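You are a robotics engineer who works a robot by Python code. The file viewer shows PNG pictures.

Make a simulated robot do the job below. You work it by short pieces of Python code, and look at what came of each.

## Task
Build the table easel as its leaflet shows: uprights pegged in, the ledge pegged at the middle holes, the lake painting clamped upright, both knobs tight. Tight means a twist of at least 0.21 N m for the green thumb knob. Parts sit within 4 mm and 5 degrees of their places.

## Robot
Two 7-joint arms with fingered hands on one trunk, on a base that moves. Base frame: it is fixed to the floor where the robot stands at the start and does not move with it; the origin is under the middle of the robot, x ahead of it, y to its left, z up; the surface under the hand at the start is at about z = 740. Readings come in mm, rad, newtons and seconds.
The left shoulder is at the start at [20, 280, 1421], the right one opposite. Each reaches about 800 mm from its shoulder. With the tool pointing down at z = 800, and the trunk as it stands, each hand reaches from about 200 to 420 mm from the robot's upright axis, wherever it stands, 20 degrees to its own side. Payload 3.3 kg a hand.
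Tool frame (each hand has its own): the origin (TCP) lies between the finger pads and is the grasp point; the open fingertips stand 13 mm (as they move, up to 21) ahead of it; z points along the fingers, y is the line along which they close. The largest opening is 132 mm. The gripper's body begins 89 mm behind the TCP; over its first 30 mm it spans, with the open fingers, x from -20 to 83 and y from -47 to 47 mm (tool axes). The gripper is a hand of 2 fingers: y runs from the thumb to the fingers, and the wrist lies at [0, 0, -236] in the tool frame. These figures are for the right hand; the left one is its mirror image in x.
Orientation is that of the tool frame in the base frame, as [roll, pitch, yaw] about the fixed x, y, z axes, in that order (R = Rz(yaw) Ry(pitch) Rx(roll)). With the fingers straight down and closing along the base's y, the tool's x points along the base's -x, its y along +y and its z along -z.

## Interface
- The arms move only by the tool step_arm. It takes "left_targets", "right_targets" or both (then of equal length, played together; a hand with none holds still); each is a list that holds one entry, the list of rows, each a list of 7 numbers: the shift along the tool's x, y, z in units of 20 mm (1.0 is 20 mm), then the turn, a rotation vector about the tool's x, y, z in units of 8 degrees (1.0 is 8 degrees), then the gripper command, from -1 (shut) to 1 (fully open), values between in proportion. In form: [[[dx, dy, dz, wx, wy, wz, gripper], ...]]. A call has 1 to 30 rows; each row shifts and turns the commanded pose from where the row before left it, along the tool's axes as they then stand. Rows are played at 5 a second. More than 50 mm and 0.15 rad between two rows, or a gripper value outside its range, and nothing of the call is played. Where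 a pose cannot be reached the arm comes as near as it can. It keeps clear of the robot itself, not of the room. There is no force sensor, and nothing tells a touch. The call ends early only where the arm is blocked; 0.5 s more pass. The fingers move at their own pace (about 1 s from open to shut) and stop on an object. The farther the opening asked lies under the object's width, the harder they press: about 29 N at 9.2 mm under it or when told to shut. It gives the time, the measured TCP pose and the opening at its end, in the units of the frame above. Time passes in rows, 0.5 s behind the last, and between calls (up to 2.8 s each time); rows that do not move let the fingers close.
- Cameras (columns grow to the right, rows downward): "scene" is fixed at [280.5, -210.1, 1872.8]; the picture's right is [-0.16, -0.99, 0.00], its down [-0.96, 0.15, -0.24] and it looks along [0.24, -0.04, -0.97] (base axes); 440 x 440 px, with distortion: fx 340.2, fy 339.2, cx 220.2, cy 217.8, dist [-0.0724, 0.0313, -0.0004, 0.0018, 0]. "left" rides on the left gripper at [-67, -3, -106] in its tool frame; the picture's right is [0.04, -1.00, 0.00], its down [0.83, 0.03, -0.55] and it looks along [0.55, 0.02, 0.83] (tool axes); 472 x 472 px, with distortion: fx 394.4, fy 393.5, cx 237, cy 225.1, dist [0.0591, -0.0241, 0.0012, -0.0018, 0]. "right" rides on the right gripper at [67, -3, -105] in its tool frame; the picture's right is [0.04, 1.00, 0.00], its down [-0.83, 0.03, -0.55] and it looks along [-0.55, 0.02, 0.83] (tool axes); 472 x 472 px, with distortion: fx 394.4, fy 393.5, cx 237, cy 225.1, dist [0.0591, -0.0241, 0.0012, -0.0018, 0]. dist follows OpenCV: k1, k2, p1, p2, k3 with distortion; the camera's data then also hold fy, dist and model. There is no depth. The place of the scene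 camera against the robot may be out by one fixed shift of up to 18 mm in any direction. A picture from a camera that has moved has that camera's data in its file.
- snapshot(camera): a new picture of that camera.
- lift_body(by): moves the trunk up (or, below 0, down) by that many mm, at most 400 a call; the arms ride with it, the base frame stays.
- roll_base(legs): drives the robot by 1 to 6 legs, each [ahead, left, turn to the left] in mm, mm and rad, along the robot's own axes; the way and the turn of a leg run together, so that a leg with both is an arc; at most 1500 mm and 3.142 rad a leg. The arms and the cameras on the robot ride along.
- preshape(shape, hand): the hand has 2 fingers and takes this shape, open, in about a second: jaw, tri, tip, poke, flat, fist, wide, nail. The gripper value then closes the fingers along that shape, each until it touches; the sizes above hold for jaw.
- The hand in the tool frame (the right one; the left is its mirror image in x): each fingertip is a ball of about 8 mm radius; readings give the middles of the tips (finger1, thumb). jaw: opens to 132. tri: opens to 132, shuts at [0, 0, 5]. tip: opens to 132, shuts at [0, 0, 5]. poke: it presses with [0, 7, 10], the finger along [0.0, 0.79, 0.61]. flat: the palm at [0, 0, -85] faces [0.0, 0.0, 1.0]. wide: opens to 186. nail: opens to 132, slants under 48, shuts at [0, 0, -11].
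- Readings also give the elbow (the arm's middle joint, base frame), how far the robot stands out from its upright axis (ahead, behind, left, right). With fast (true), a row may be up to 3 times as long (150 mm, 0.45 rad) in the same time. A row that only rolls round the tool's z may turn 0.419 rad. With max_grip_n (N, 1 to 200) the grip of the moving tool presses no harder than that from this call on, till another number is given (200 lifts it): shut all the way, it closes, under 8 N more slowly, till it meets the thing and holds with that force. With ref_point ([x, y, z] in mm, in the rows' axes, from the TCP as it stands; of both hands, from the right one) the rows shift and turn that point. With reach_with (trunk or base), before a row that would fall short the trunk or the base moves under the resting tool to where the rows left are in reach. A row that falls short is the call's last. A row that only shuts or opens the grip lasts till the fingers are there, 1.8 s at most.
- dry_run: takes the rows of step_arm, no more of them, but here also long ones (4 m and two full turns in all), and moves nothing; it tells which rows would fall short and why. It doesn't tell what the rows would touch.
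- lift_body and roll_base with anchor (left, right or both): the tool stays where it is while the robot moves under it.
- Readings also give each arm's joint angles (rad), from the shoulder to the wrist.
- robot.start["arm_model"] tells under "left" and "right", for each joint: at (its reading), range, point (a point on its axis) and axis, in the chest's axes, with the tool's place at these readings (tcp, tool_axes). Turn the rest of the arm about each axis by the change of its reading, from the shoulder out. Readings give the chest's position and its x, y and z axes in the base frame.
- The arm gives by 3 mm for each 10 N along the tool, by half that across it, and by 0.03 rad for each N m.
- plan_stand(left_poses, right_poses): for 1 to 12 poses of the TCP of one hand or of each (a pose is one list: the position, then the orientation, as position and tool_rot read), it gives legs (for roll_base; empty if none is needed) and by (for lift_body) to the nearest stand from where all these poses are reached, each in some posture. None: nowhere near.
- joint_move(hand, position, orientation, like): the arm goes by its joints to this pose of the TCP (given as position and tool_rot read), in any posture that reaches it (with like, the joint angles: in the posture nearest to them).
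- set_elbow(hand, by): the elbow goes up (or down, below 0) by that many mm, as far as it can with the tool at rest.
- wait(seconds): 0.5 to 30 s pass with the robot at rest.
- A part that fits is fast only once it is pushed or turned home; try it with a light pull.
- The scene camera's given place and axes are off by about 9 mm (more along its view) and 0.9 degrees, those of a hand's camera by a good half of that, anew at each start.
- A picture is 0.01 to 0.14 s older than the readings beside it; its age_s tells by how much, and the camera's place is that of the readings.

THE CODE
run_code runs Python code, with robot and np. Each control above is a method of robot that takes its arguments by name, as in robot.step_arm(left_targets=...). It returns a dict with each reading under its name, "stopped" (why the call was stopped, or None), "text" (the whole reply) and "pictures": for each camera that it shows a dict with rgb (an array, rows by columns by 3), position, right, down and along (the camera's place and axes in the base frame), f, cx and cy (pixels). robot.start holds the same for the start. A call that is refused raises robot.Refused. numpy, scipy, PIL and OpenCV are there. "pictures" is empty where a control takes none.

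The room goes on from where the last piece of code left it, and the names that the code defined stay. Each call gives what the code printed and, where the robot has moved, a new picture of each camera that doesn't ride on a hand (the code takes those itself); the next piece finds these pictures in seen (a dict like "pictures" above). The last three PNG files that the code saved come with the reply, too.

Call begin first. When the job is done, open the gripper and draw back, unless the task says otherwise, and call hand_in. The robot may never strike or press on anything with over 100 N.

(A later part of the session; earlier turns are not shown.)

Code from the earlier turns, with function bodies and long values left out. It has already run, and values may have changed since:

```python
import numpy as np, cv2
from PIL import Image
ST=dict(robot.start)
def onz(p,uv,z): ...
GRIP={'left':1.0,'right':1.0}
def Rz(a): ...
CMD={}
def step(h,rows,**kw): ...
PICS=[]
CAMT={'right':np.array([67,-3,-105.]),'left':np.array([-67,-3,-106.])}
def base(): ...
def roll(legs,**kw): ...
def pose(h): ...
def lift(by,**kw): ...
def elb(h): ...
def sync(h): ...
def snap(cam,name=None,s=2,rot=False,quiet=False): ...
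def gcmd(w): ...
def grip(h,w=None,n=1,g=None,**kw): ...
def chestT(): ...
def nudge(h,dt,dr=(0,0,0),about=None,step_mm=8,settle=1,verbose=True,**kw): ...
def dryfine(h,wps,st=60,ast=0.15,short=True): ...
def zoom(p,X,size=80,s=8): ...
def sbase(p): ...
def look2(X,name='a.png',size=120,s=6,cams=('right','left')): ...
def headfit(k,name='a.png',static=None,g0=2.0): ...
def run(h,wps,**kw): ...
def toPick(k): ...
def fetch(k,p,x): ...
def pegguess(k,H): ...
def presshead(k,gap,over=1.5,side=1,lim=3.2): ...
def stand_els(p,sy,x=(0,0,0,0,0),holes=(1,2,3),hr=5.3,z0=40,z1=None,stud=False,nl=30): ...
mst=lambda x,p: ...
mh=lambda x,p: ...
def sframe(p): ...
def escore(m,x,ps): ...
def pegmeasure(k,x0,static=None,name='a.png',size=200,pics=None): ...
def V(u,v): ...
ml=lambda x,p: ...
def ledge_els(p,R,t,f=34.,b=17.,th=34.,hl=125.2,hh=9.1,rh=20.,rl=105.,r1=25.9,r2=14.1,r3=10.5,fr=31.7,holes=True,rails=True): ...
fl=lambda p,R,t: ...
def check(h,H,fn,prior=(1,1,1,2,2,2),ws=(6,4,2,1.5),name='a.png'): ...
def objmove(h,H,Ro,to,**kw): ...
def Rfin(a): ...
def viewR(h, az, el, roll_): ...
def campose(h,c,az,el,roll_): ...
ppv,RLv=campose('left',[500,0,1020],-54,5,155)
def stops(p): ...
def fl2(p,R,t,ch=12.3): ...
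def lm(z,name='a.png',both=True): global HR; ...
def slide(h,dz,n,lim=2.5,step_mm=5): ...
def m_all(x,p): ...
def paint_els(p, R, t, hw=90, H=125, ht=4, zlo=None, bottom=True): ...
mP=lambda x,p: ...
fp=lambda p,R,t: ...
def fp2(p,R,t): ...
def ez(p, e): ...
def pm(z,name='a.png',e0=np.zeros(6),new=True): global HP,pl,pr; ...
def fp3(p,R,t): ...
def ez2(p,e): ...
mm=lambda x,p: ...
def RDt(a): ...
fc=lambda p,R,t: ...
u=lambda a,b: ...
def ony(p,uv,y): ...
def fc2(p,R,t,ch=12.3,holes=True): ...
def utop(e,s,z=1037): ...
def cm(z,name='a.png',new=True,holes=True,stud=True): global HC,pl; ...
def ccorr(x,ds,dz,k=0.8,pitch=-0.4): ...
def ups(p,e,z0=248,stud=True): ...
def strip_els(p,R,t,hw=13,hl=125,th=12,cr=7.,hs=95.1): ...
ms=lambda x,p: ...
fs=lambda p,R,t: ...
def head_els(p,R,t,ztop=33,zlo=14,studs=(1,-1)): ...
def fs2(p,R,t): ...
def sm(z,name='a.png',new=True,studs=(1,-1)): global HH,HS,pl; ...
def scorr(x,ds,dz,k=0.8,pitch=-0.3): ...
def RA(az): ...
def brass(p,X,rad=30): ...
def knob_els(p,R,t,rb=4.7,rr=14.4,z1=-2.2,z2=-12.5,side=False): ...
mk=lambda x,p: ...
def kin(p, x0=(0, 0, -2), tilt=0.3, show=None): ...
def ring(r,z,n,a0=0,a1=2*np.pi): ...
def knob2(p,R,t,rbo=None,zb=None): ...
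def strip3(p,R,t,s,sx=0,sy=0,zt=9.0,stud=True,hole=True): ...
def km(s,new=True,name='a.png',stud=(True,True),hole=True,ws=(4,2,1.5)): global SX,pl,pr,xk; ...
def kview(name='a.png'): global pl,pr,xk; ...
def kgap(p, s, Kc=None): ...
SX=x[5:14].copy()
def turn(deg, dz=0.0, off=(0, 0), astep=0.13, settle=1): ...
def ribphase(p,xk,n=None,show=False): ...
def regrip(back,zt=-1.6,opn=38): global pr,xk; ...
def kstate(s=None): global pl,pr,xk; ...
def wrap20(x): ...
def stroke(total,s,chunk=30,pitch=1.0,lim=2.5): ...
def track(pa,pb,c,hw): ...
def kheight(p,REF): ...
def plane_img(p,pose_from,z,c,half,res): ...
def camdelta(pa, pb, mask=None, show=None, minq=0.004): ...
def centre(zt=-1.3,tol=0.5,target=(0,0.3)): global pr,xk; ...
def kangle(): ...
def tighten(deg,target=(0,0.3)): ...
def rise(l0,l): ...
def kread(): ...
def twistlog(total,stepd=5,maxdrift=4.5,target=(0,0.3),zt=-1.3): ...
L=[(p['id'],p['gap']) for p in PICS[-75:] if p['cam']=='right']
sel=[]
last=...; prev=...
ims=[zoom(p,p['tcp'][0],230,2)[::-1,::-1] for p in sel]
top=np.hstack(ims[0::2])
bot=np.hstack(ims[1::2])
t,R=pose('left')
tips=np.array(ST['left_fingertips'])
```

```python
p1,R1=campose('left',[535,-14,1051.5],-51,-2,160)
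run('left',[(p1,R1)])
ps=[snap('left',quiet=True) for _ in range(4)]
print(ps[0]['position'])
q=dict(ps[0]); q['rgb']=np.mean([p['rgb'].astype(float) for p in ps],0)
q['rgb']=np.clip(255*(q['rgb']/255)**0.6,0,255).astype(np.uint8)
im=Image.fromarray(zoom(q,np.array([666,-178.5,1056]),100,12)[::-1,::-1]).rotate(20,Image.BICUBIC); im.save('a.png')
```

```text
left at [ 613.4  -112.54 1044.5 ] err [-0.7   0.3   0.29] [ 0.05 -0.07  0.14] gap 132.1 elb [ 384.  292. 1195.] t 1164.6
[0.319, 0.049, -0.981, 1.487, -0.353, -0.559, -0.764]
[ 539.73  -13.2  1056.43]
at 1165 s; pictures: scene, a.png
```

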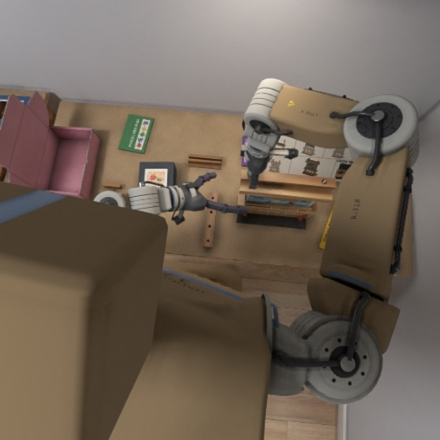

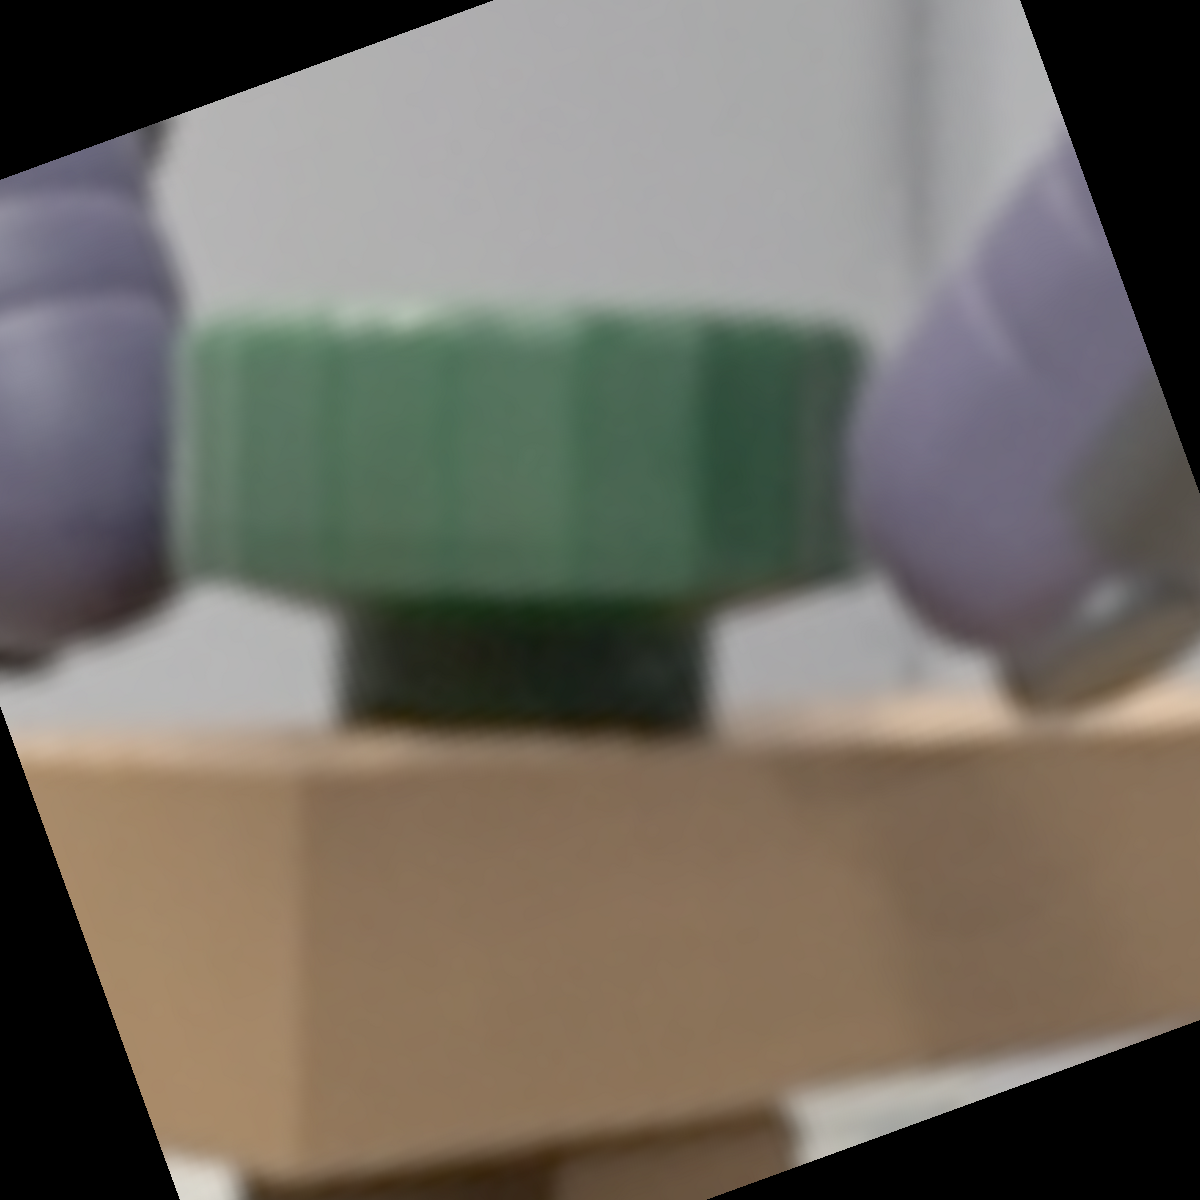

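```python
def edgeview(name,c=(666,-178.5,1054),size=80):
    ps=[snap('left',quiet=True) for _ in range(4)]
    print(ps[0]['position'])
    q=dict(ps[0]); q['rgb']=np.mean([p['rgb'].astype(float) for p in ps],0)
    q['rgb']=np.clip(255*(q['rgb']/255)**0.6,0,255).astype(np.uint8)
    im=Image.fromarray(zoom(q,np.array(c),size,12)[::-1,::-1]).rotate(20,Image.BICUBIC); im.save(name); return q
nudge('left',[0,0,-4.5]); edgeview('a.png')
nudge('left',[0,0,-2.5]); edgeview('b.png')
```

```text
left at [ 613.75 -111.52 1040.1 ] err [-0.84 -0.82  0.11] [0.01 0.08 0.13] gap 132.1 elb [ 387.  295. 1193.] t 1165.3
[ 540.1   -12.14 1051.9 ]
left at [ 613.59 -112.08 1036.3 ] err [-0.68 -0.26  1.41] [-0.02 -0.09  0.23] gap 132.1 elb [ 384.  292. 1195.] t 1165.8
[ 540.15  -12.58 1048.38]
at 1166 s; pictures: scene, a.png, b.png
```

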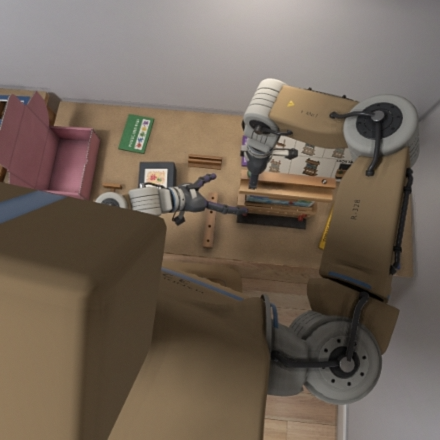

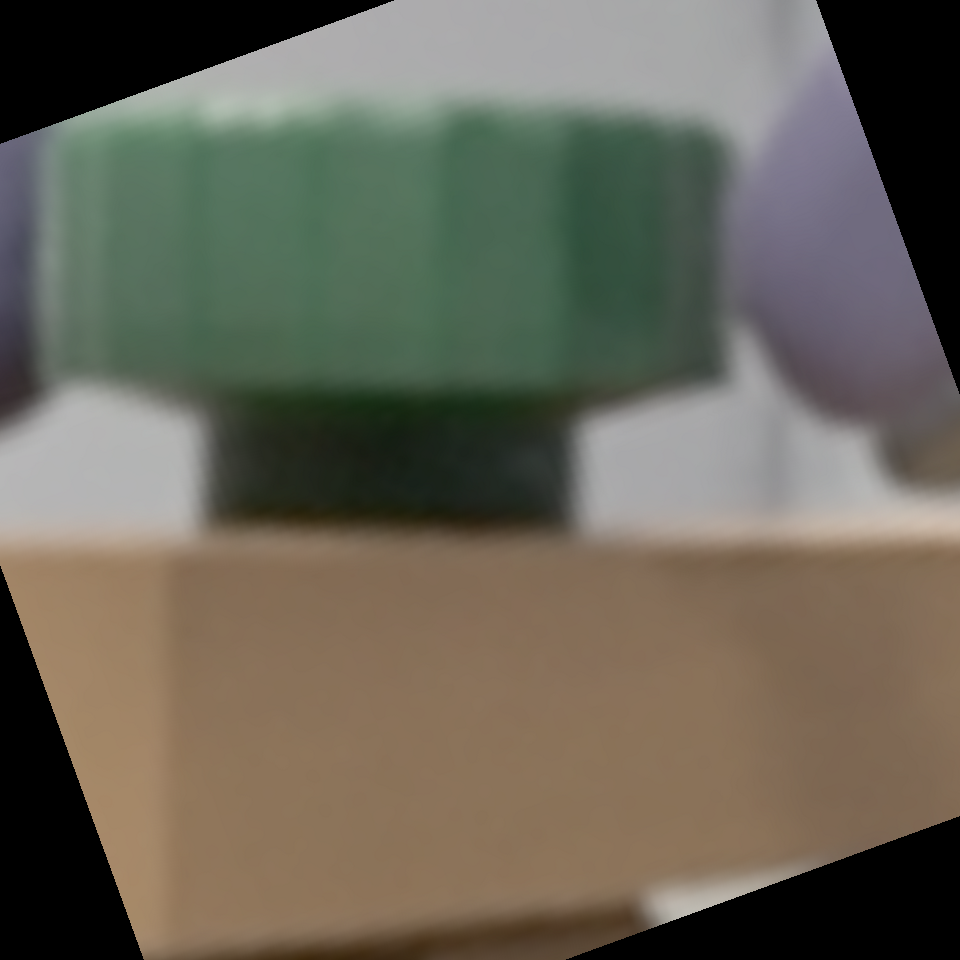

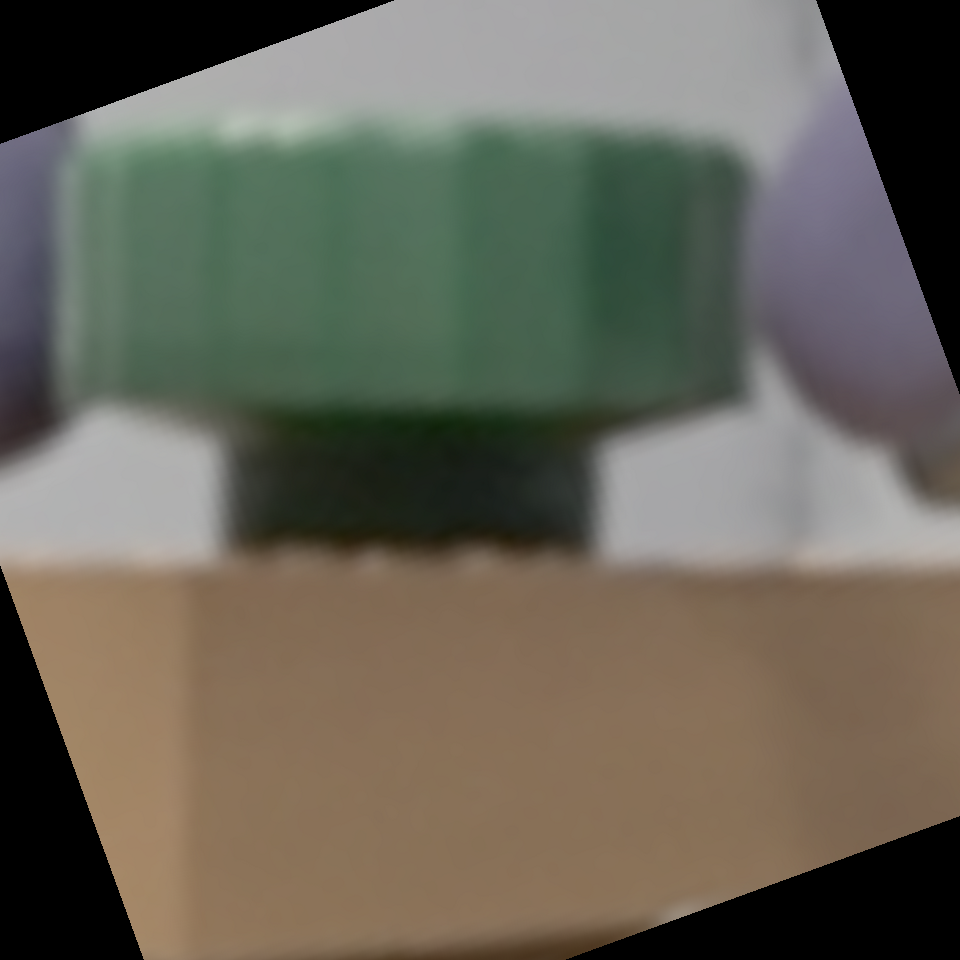

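```python
def tw(total=30,stepd=3,maxdrift=3.0,target=(0,0.3),zt=-1.3,quiet=False,stopslip=None):
    x0=centre(zt=zt,target=target); a0=kangle()
    GRIP['right']=-1; step('right',[[0,0,0,0,0,0,-1.]]*4,max_grip_n=200)
    p,x1,ph,yaw=kread(); done=0; slip=np.zeros(2); y0=yaw; ph_0=ph.copy()
    print('centred',x0[:3],'gripped',x1[:3],'phase',ph.round(1))
    log=[]
    while done<total-1e-6:
        turn(stepd,off=x1[:2],astep=0.1,settle=0); done+=stepd
        p,x,ph2,yaw2=kread(); slip+=wrap20(ph2-ph); ph=ph2
        hand=((y0-yaw2+180)%360)-180
        log.append('%g: slip %.1f knob %.1f dx %.1f ph %.1f'%(done,slip.mean(),hand+slip.mean(),x[0],wrap20(ph_0.mean()+slip.mean())))
        if abs(x[0]-x1[0])>maxdrift: break
        if stopslip and -slip.mean()>stopslip: break
    print(' | '.join(log))
    pa=p
    GRIP['right']=gcmd(38); step('right',[[0,0,0,0,0,0,float(GRIP['right'])]]*2)
    pb=snap('right',quiet=True); d,n1,n2=camdelta(pa,pb); print('spring-back',d,n1,n2,'-> %.2f N m'%(-np.radians(d[5])/0.03))
    turn(-done,astep=0.15); centre(zt=zt,target=target); a1=kangle(); print('knob advanced (mod 20)',wrap20(a1-a0))
    return pa
nudge('left',[0,0,20])
pa=tw(30)
pa=tw(30)
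```

```text
left at [ 614.21 -113.26 1057.7 ] err [-1.3   0.92  0.01] [ 0.03  0.14 -0.04] gap 132.1 elb [ 385.  294. 1196.] t 1166.9
centred [-0.13  0.07 -1.42] gripped [ 0.2   0.01 -1.92] phase [-8.1 -6.2]
3: slip -1.5 knob 0.9 dx 0.3 ph -8.6 | 6: slip -3.6 knob 2.0 dx 0.4 ph 9.3 | 9: slip -6.9 knob 1.1 dx 0.6 ph 6.0 | 12: slip -11.4 knob 0.1 dx 4.2 ph 1.4
spring-back [ 0.41 -0.01 -0.4  -0.07 -0.03 -0.09] 96 114 -> 0.05 N m
knob advanced (mod 20) [ 0.25 -0.34]
centred [ 0.12  0.34 -1.24] gripped [-0.17  0.69 -1.66] phase [-8.3 -6.6]
3: slip -1.7 knob 1.0 dx 0.0 ph -9.2 | 6: slip -3.8 knob 1.7 dx -0.2 ph 8.8 | 9: slip -6.0 knob 2.2 dx -0.1 ph 6.6 | 12: slip -10.8 knob 0.9 dx 3.1 ph 1.7
spring-back [ 0.39 -2.1   0.45 -0.09 -0.05 -0.25] 89 113 -> 0.14 N m
knob advanced (mod 20) [0.4  0.27]
at 1183 s; pictures: scene
```

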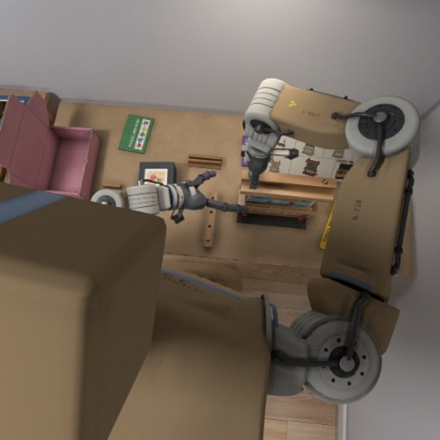

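```python
pa=tw(6)
pa=tw(9)
pa=tw(10,stepd=2,target=(-0.8,0.3))
```

```text
centred [-0.05  0.7  -0.59] gripped [-0.28  0.84 -1.17] phase [-7.2 -6.1]
3: slip -2.1 knob 0.6 dx -0.2 ph -8.7 | 6: slip -4.7 knob 0.6 dx -0.2 ph 8.6
spring-back [ 0.34  0.23  0.04  0.01  0.07 -0.43] 91 111 -> 0.25 N m
knob advanced (mod 20) [0.11 0.14]
centred [ 0.19  0.45 -1.37] gripped [ 0.06  0.06 -1.68] phase [-7.5 -5.6]
3: slip -2.1 knob 0.6 dx 0.3 ph -8.6 | 6: slip -4.3 knob 1.1 dx 0.3 ph 9.1 | 9: slip -7.1 knob 1.3 dx 0.2 ph 6.4
spring-back [-0.38 -0.62  0.3   0.04  0.05 -0.51] 92 101 -> 0.30 N m
knob advanced (mod 20) [0.59 0.3 ]
centred [-0.73 -0.01 -1.35] gripped [-0.65  1.91 -1.33] phase [-7.4 -6. ]
2: slip -1.3 knob 0.3 dx -0.7 ph -7.9 | 4: slip -3.1 knob 0.3 dx -0.6 ph -9.8 | 6: slip -4.9 knob 0.6 dx -0.7 ph 8.5 | 8: slip -6.6 knob 0.8 dx -0.7 ph 6.7 | 10: slip -8.4 knob 0.5 dx -0.8 ph 4.9
spring-back [-0.09 -0.42  0.22  0.06  0.08 -0.92] 75 98 -> 0.54 N m
knob advanced (mod 20) [ 0.81 -0.21]
at 1204 s; pictures: scene
```

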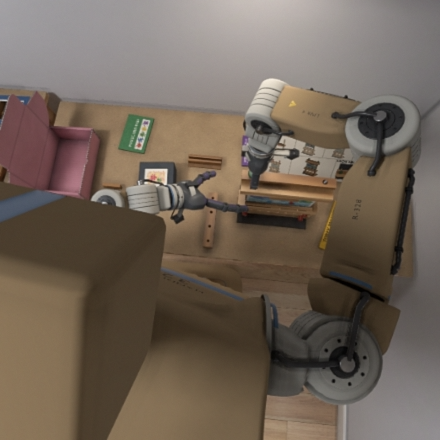

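```python
grip('right',44,n=2)
sync('right'); nudge('right',[0,0,70],step_mm=20)
print(RLv, base(), chestT())
sync('left')
print(dryfine('left',[(np.array([555,0,1120.]),pose('left')[1]),(np.array([555,214,1230.]),RLv)]))
print(dryfine('right',[(np.array([600,-150,1140.]),RA(270))]))
```

```text
right gap 44.0 [[0.4, 30.4, 5.5], [0.0, -30.8, 5.1]] pos [ 666.92 -177.32 1068.1 ]
right at [ 665.46 -176.47 1139.8 ] err [ 1.47 -0.85 -1.7 ] [-0.06  0.    0.  ] gap 44.0 elb [ 556. -337. 1518.] t 1205.9
[[ 0.6  -0.73  0.32]
 [-0.17 -0.51 -0.84]
 [ 0.78  0.45 -0.43]] (array([255.52,  24.48]), np.float64(0.017688885624760786)) (array([ 263.68,   21.78, 1460.7 ]), array([[ 1., -0.,  0.],
       [ 0.,  1., -0.],
       [-0.,  0.,  1.]]))
[3, 8] every row is in reach
[2] every row is in reach
at 1206 s; pictures: scene
```

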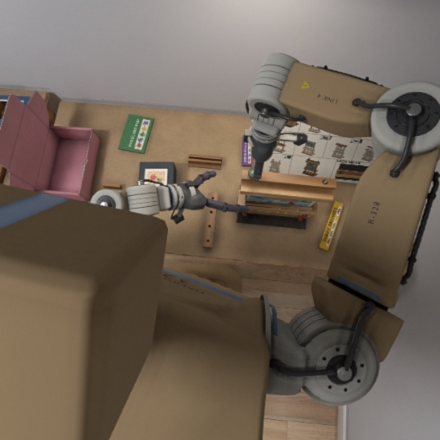

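```python
run('left',[(np.array([555,0,1120.]),pose('left')[1]),(np.array([555,214,1230.]),RLv)])
run('right',[(np.array([600,-150,1150.]),RA(270))])
b,hd=base()
roll([[225-b[0],220-b[1],0]])
roll([[0,0,np.radians(30-hd)]])
sync('left');sync('right')
print(pose('left')[0],pose('right')[0],elb('left'),elb('right'))
```

```text
left at [ 553.69  216.42 1229.8 ] err [ 1.31 -2.42  0.2 ] [-0.15 -0.11 -0.49] gap 132.1 elb [ 297.  595. 1429.] t 1209.4
[-0.255, 1.496, -0.199, 2.4, -0.312, 0.183, -0.014]
right at [ 599.64 -150.52 1150.4 ] err [ 0.36  0.52 -0.4 ] [-0.06 -0.09 -0.18] gap 44.0 elb [ 554. -337. 1522.] t 1210.4
[1.829, 0.377, -1.946, 1.981, -1.22, 0.108, 0.005]
base T (array([227.68, 219.13]), np.float64(0.1322804446509256)) stands out [408.0, 302.0, 639.0, 424.0]
base T (array([228.59, 216.06]), np.float64(30.155268909506063)) stands out [408.0, 297.0, 639.0, 425.0]
[ 385.57  531.32 1229.6 ] [ 610.06  236.38 1151.2 ] [ -24.97  730.25 1419.9 ] [ 665.8    48.49 1524.2 ]
at 1215 s; pictures: scene
```

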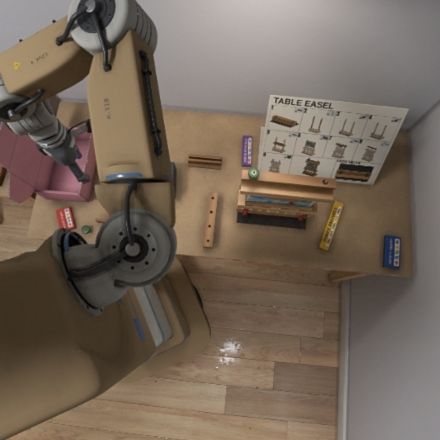

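```python
lift(-180); sync('left'); sync('right')
run('right',[(np.array([519,350,900.]),RA(300))])
pr=snap('right','a.png',rot=True)
```

```text
chest [ 230.8   219.44 1279.1 ] L [ 386.42  530.82 1050.7 ] R [608.87 236.58 971.1 ]
right at [519.99 349.83 900.4 ] err [-0.99  0.17 -0.4 ] [-0.02  0.03  0.14] gap 44.0 elb [ 605.  181. 1284.] t 1219.7
[1.637, -0.119, -1.962, 1.599, -1.169, 0.044, 0.152]
pic 688 right [ 551.56  295.66 1010.01]
at 1220 s; pictures: scene, a.png
```

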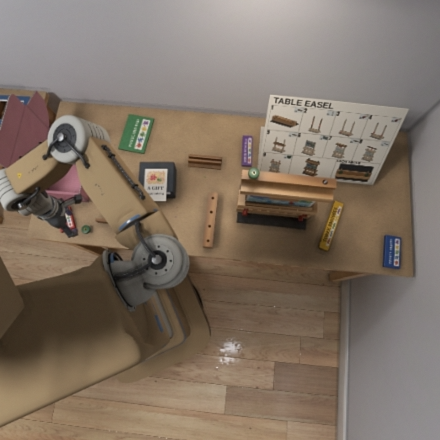

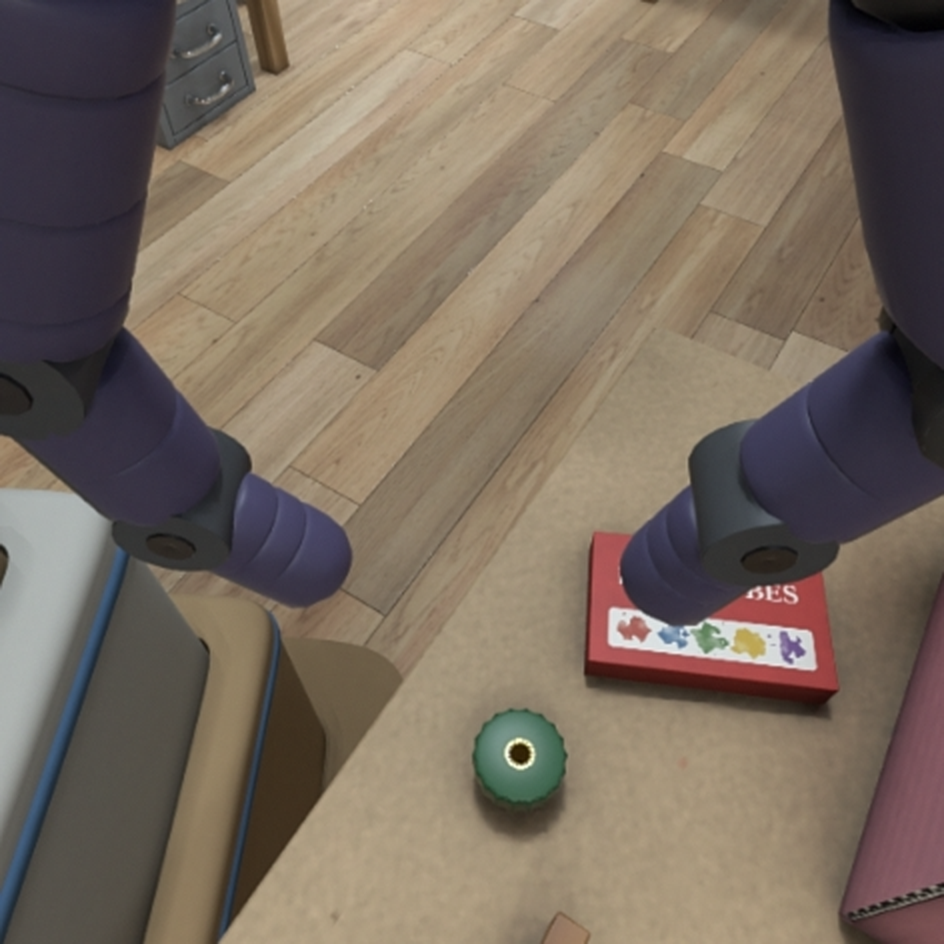

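```python
f=lambda u,v,z: onz(pr,(471-u/2+0.25,471-v/2+0.25),z)
print('knob',f(520,753,758.9),'red corners',f(586,660,757),f(838,690,757),'stand',f(565,915,760),'pink',f(845,915,826))
K=f(520,753,758.9)
run('right',[(np.array([K[0],K[1],810.]),RA(300))])
pr=snap('right','a.png',rot=True)
t,R=pr['tcp']; r=brass(pr,np.r_[K[:2],758.9],55); print(onz(pr,r[0],758.9), t)
```

```text
knob [526.81 363.89 758.9 ] red corners [529.81 403.   757.  ] [603.27 438.18 757.  ] stand [559.54 332.3  760.  ] pink [604.83 353.59 826.  ]
right at [525.38 362.33 810.9 ] err [ 1.44  1.56 -0.9 ] [-0.02  0.03  0.14] gap 44.0 elb [ 579.  197. 1219.] t 1220.9
[1.421, -0.215, -2.122, 1.276, -1.031, -0.009, -0.031]
pic 689 right [556.95 308.15 920.51]
[525.84 363.76 758.9 ] [525.38 362.33 810.9 ]
at 1221 s; pictures: scene, a.png
```

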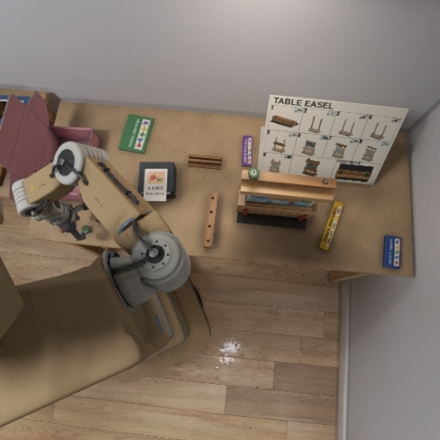

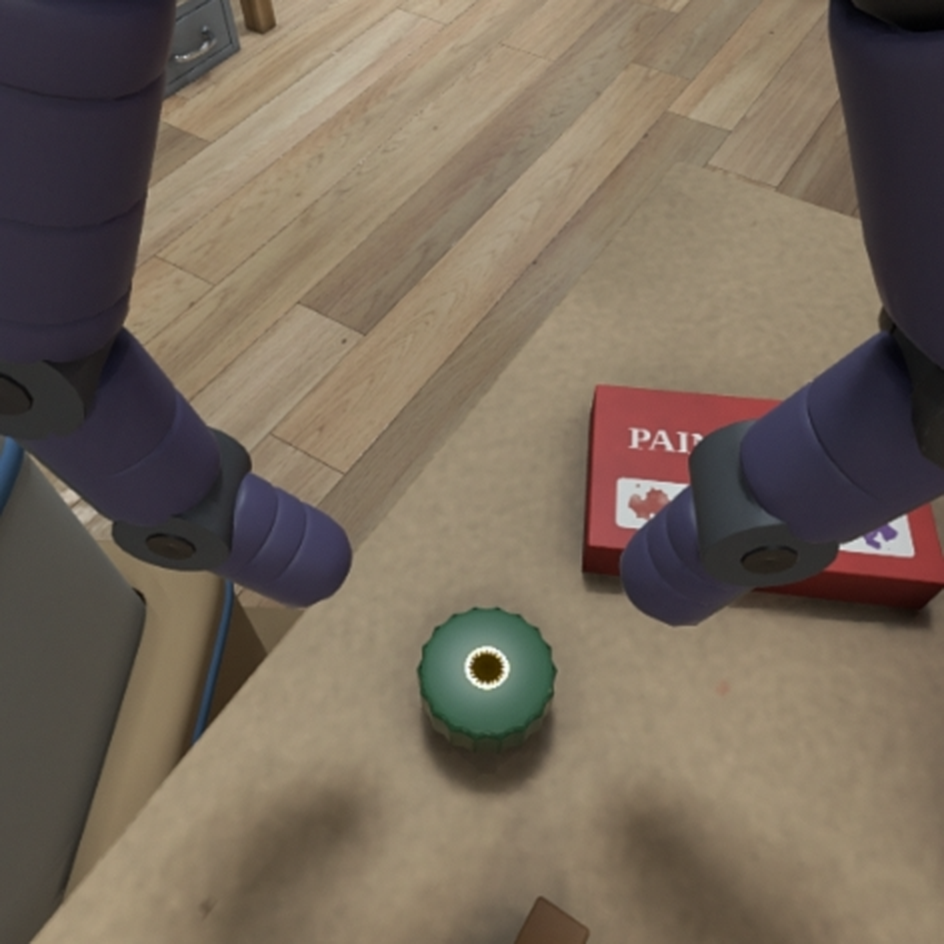

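```python
run('right',[(np.array([525.9,363.8,775.]),RA(300))])
pr=snap('right',quiet=True); xk=kin(pr,x0=(0,0,16)); print(xk, pr['tcp'][0]+pr['tcp'][1]@xk[:3])
R=CMD['right'][1]; nudge('right',R@((xk[:3]-[0,0.5,4])*[0.9,0.9,1]),step_mm=5)
pr=snap('right',quiet=True); xk=kin(pr,x0=(0,0,4),show='a.png'); print(xk, pr['tcp'][0]+pr['tcp'][1]@xk[:3])
```

```text
right at [524.69 362.56 774.9 ] err [1.21 1.24 0.1 ] [ 0.17 -0.07  0.03] gap 44.0 elb [ 570.  193. 1186.] t 1221.6
[1.276, -0.23, -2.101, 1.107, -1.035, -0.072, -0.168]
[-0.36 -2.46 16.39 -0.06 -0.03] [526.62 364.05 758.5 ]
right at [529.25 364.9  761.2 ] err [-1.57  0.13  1.38] [-0.1   0.1   0.13] gap 44.0 elb [ 562.  192. 1174.] t 1222.8
[-0.5   2.91  3.04 -0.05  0.08] [526.48 363.89 758.15]
at 1223 s; pictures: scene, a.png
```

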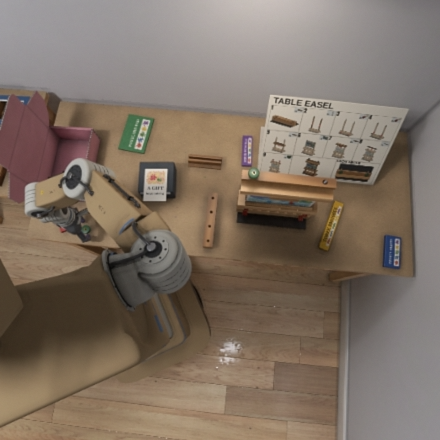

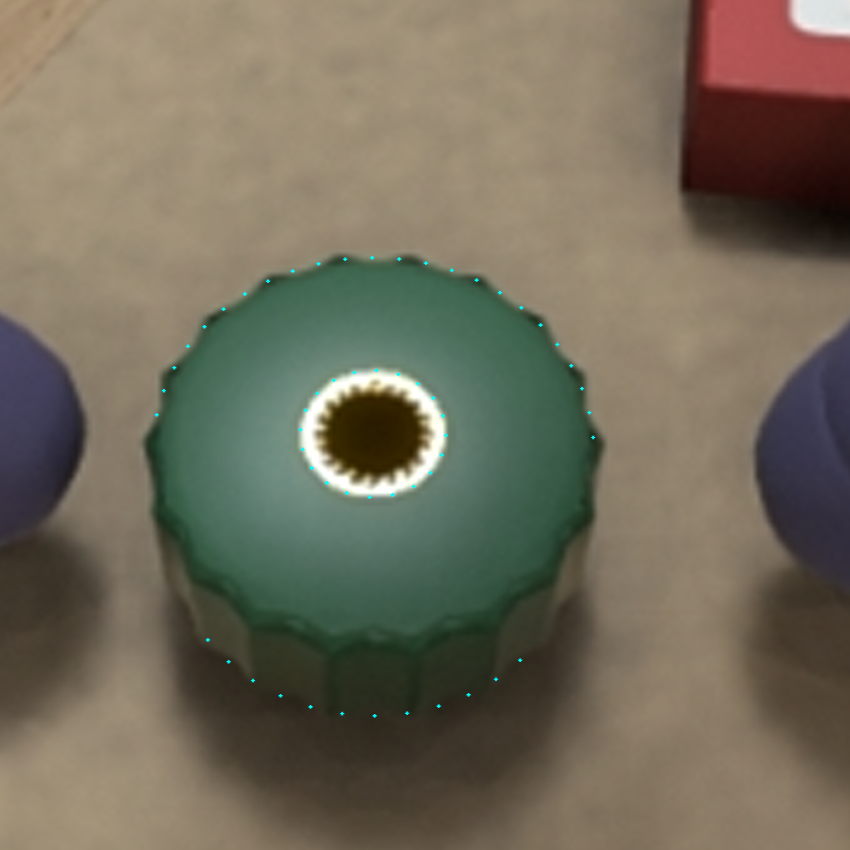

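```python
ph=ribphase(pr,xk,18); print(ph)
d=wrap20(ph.mean()-10); print('turn cw',d)
turn(d)
centre(zt=2,tol=0.6,target=(0,0.5)); print(xk,ribphase(pr,xk,18))
centre(zt=-1.3,tol=0.5,target=(0,0.5)); print(xk,ribphase(pr,xk,18),pose('right')[0])
```

```text
[7.39 7.96]
turn cw -2.320096372012248
[-0.5   0.45  2.19 -0.03  0.06] [ 9.78 -9.91]
[-0.    0.86 -0.99 -0.03 -0.02] [-9.89 -9.94] [527.67 365.   755.7 ]
at 1226 s; pictures: scene
```

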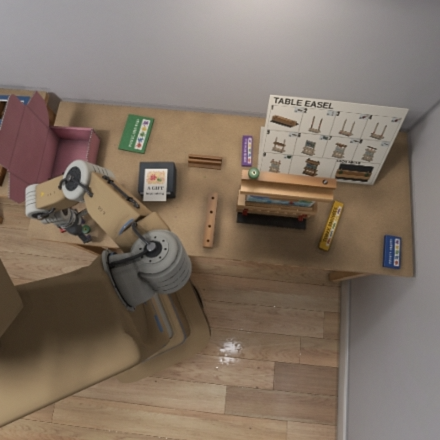

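```python
grip('right',g=-1,n=3,max_grip_n=15)
pr=snap('right',quiet=True); xk=kin(pr,tilt=3); print(xk,ribphase(pr,xk,18))
nudge('right',[0,0,24],step_mm=8)
pr=snap('right',quiet=True); xk=kin(pr,tilt=3,show='a.png'); print(xk,ribphase(pr,xk,18))
```

```text
right gap 24.9 [[0.4, 19.8, 5.2], [-0.8, -18.9, 4.1]] pos [527.41 364.41 756.2 ]
[ 0.05  0.71 -1.55  0.57 -0.42] [-8.84 -8.36]
right at [527.13 363.51 783.3 ] err [-1.36  0.97 -0.83] [-0.11  0.01 -0.07] gap 24.9 elb [ 573.  192. 1189.] t 1228.7
[ 0.01  0.71 -1.48  0.55 -0.54] [-8.91 -8.38]
at 1229 s; pictures: scene, a.png
```

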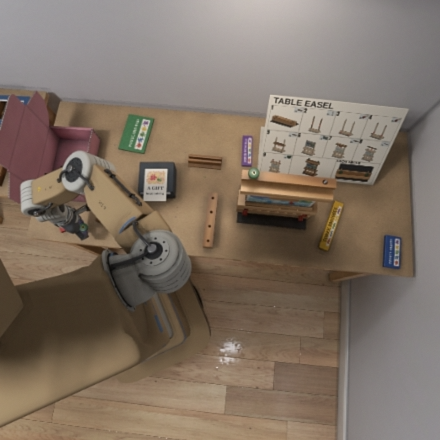

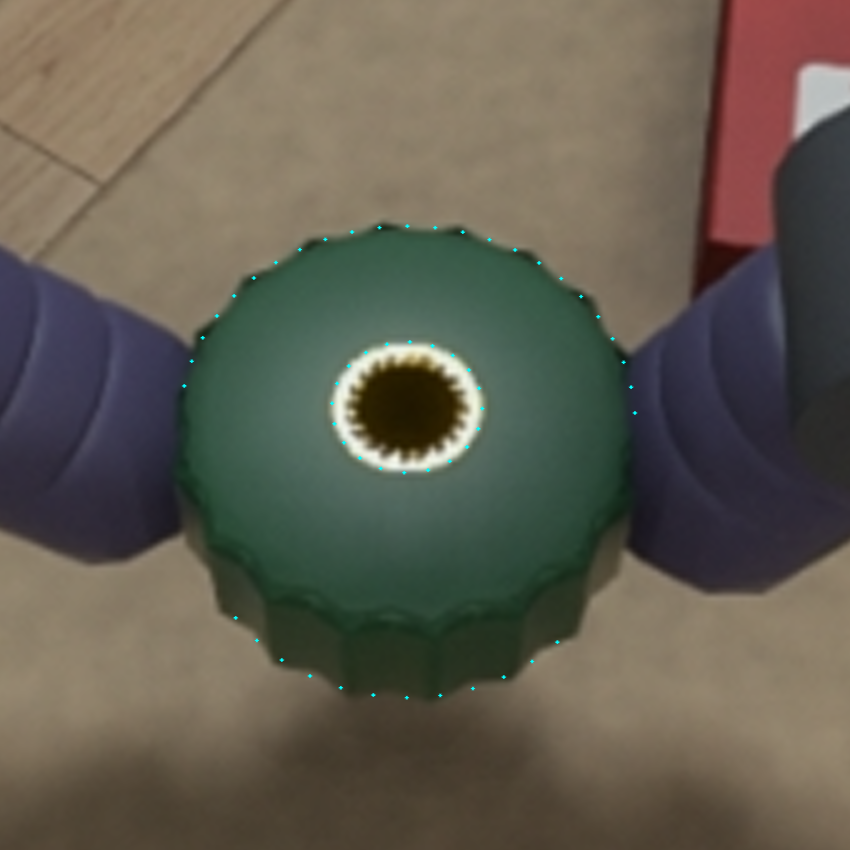

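```python
grip('right',g=-1,n=1,max_grip_n=200)
run('right',[(np.array([527,363,880.]),CMD['right'][1]),(np.array([590,260,975.]),RA(300))])
lift(180); sync('left'); sync('right')
print(elb('right'))
b,hd=base()
roll([[0,0,np.radians(-hd)]])
b,hd=base(); d=Rz(-hd)[:2,:2]@(np.array([250,-165])-b)
print(pose('right')[0],pose('left')[0])
roll([[d[0],d[1],np.radians(-hd)]])
sync('left');sync('right'); print(pose('right')[0],pose('left')[0],chestT()[0])
pr=snap('right','a.png',rot=True); print(kin(pr,tilt=3))
```

```text
right gap 24.9 [[0.1, 19.5, 4.3], [-0.8, -18.9, 4.1]] pos [527.23 363.54 783.1 ]
right at [590.35 259.3  975.1 ] err [-0.35  0.7  -0.1 ] [-0.14  0.02 -0.26] gap 25.2 elb [ 657.   76. 1350.] t 1231.6
[1.859, 0.279, -1.934, 1.965, -1.206, 0.136, 0.094]
chest [ 230.9   219.46 1460.2 ] L [ 386.41  531.65 1229.2 ] R [ 590.5   260.28 1154.4 ]
[ 666.62   72.8  1482.7 ]
base T (array([226.09, 216.12]), np.float64(0.47605512172942)) stands out [398.0, 301.0, 639.0, 395.0]
[ 564.61   73.67 1155.5 ] [ 522.82  411.92 1229.6 ]
base T (array([ 247.76, -173.98]), np.float64(-0.09690267340140402)) stands out [398.0, 298.0, 638.0, 395.0]
[ 586.21 -318.11 1153.4 ] [ 545.69   19.64 1230.3 ] [ 254.34 -172.25 1460.8 ]
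pic 700 right [ 586.8  -380.6  1263.14]
[ 0.05  0.86 -2.22  0.33 -0.21]
at 1240 s; pictures: scene, a.png
```

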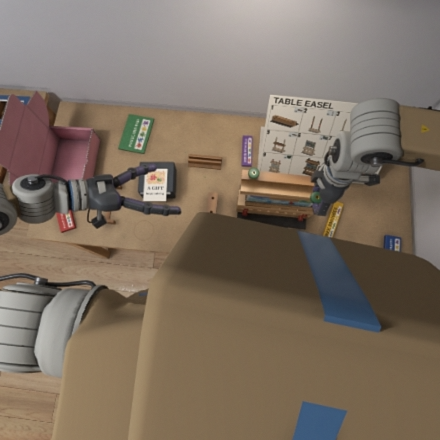

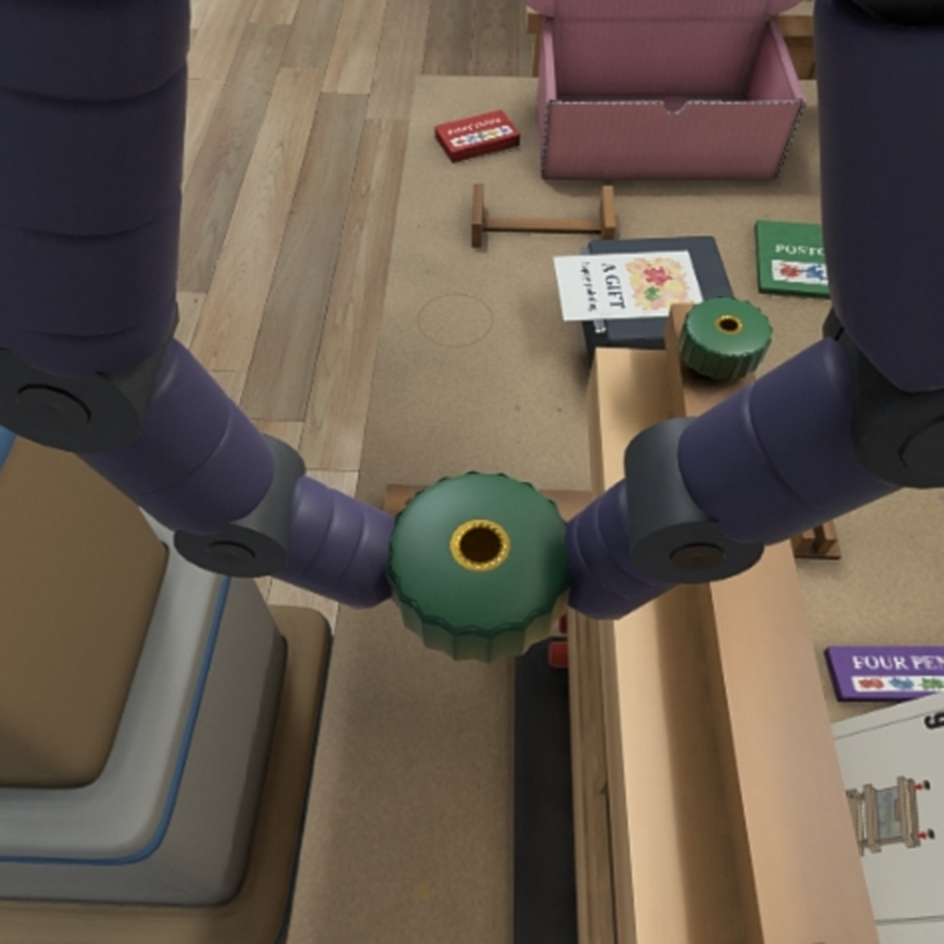

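```python
run('right',[(np.array([667,-369,1150.]),RA(270)),(np.array([667,-369,1105.]),RA(270))])
pr=snap('right','a.png',rot=True)
S2=np.array([667,-369,1060.])
for az,ro,dist in [(-45,180,220),(-45,160,225),(-40,160,220),(-40,170,220),(-35,160,215)]:
    c=S2-dist*np.array([np.cos(np.radians(az)),np.sin(np.radians(az)),0])+[0,0,15]
    p1,R1=campose('left',c,az,-2,ro)
    tips=np.array([[0,48,5],[0,-48,5],[0,72,-50],[0,-72,-50]])@R1.T+p1
    print(az,ro,p1,tips.round(0).tolist(),dryfine('left',[(p1+[-40,60,60],R1),(p1,R1)]))
```

```text
right at [ 666.92 -370.32 1103.7 ] err [0.08 1.32 1.3 ] [ 0.06  0.26 -0.01] gap 25.6 elb [ 553. -523. 1491.] t 1242.0
[1.73, 0.321, -2.063, 1.555, -1.127, 0.152, -0.339]
pic 701 right [ 666.9  -432.92 1213.37]
-45 180 [ 599.59 -302.39 1067.94] [[569.0, -340.0, 1066.0], [636.0, -271.0, 1064.0], [521.0, -326.0, 1099.0], [621.0, -222.0, 1095.0]] [5, 7] every row is in reach
-45 160 [ 595.44 -299.49 1068.29] [[567.0, -336.0, 1083.0], [628.0, -270.0, 1048.0], [528.0, -313.0, 1122.0], [619.0, -215.0, 1069.0]] [5, 7] every row is in reach
-40 160 [ 593.48 -309.2  1068.29] [[569.0, -348.0, 1083.0], [623.0, -277.0, 1048.0], [527.0, -329.0, 1122.0], [610.0, -223.0, 1069.0]] [5, 7] every row is in reach
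-40 170 [ 593.75 -308.87 1068.08] [[567.0, -349.0, 1075.0], [626.0, -275.0, 1055.0], [522.0, -334.0, 1111.0], [609.0, -224.0, 1082.0]] [5, 7] every row is in reach
-35 160 [ 592.65 -318.71 1068.29] [[571.0, -359.0, 1083.0], [620.0, -284.0, 1048.0], [528.0, -344.0, 1122.0], [601.0, -231.0, 1069.0]] [5, 7] every row is in reach
at 1242 s; pictures: scene, a.png
```

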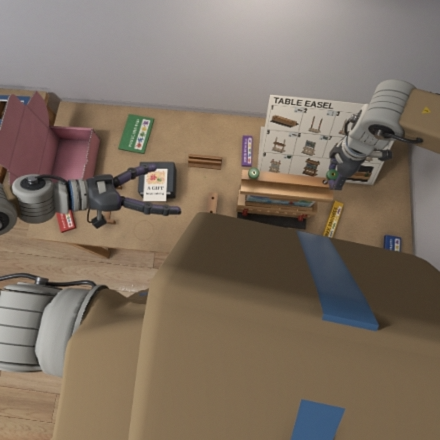

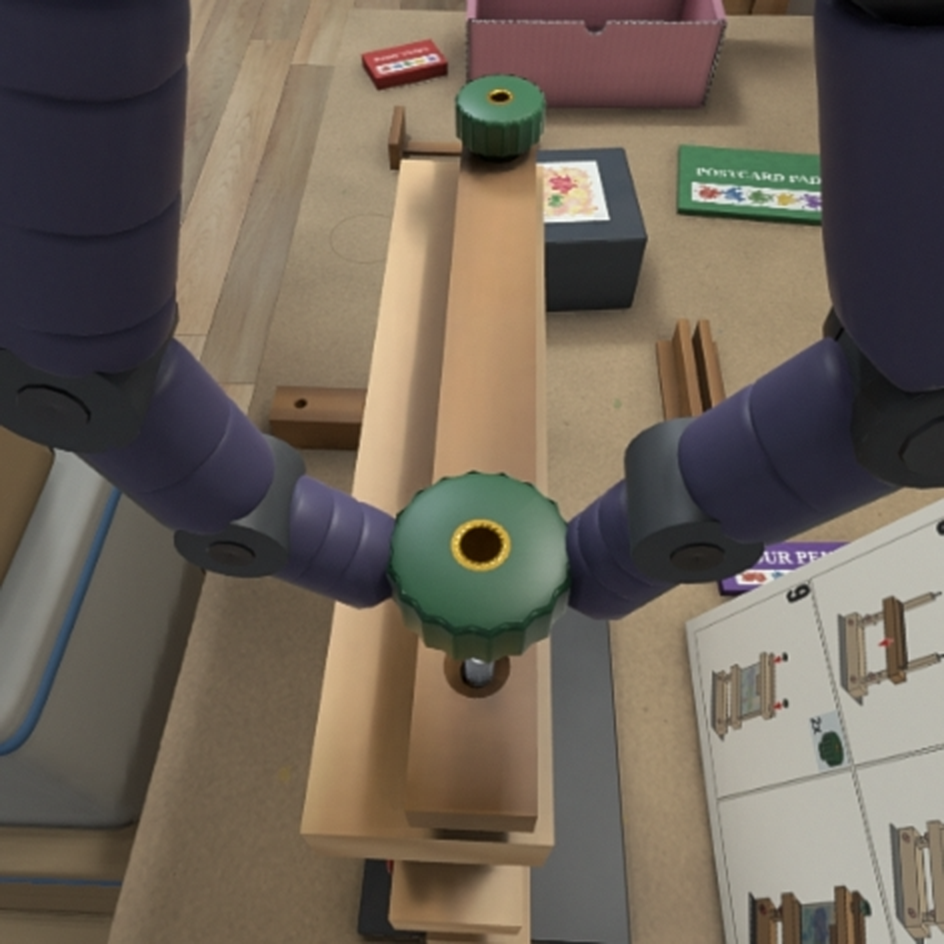

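```python
grip('left',80,n=1)
az=-45; c=S2-226*np.array([np.cos(np.radians(az)),np.sin(np.radians(az)),0])+[0,0,15]
p1,R1=campose('left',c,az,-2,180)
run('left',[(p1+[-40,60,60],R1),(p1,R1)])
pl=snap('left','a.png',rot=True)
print(SX)
```

```text
left gap 78.7 [[0.6, 47.7, 5.5], [-0.4, -48.0, 4.3]] pos [ 546.1    17.69 1230.2 ]
left at [ 594.59 -299.34 1068.7 ] err [ 0.76  1.2  -0.76] [-0.12  0.07 -0.15] gap 79.3 elb [ 327.   70. 1178.] t 1248.3
[0.162, -0.031, -1.157, 1.686, 0.337, -0.86, -1.464]
pic 702 left [ 508.43 -210.8  1081.93]
[-3.87  0.21 -0.5   0.07 -0.49  0.2  -0.19 -0.11  7.72]
at 1248 s; pictures: scene, a.png
```

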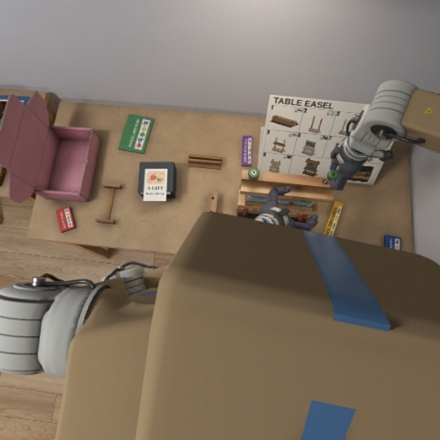

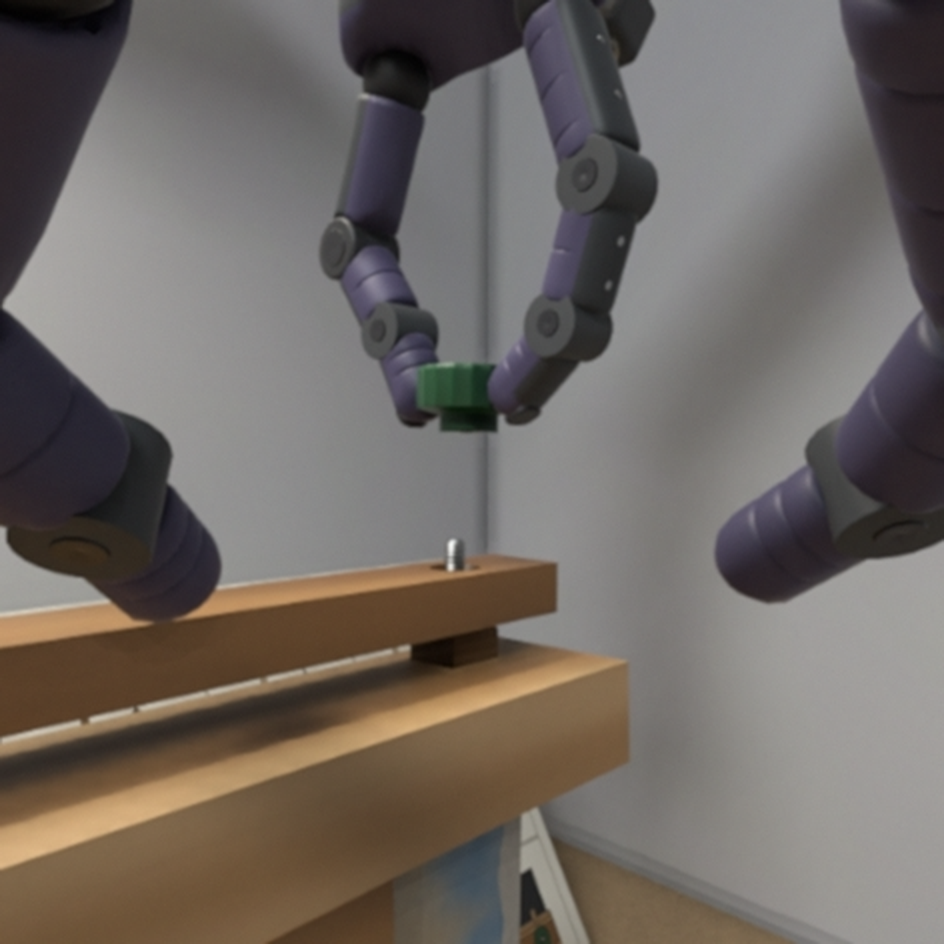

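```python
SX_left=SX.copy()
x,d,tip=km(-1,stud=(True,False),hole=False)
```

```text
knob in tool [-0.2   0.73 -1.75  1.13  0.14] 
x [ -0.51   0.61   0.23  -0.52  -1.65  -5.62   1.55  -0.36   0.07  -0.54   0.15  -0.1   -0.01   7.94 -17.5 ] 
cams [-2.02  2.61  0.9  -0.08  0.04  0.13  0.25 -0.72 -0.08  0.01 -0.09 -0.1 ] 
tip [ 665.46 -365.99 1058.87] boss minus tip [ 0.43 -6.36 29.12] knob tilt [-0.52 -1.65]
at 1248 s; pictures: a.png
```

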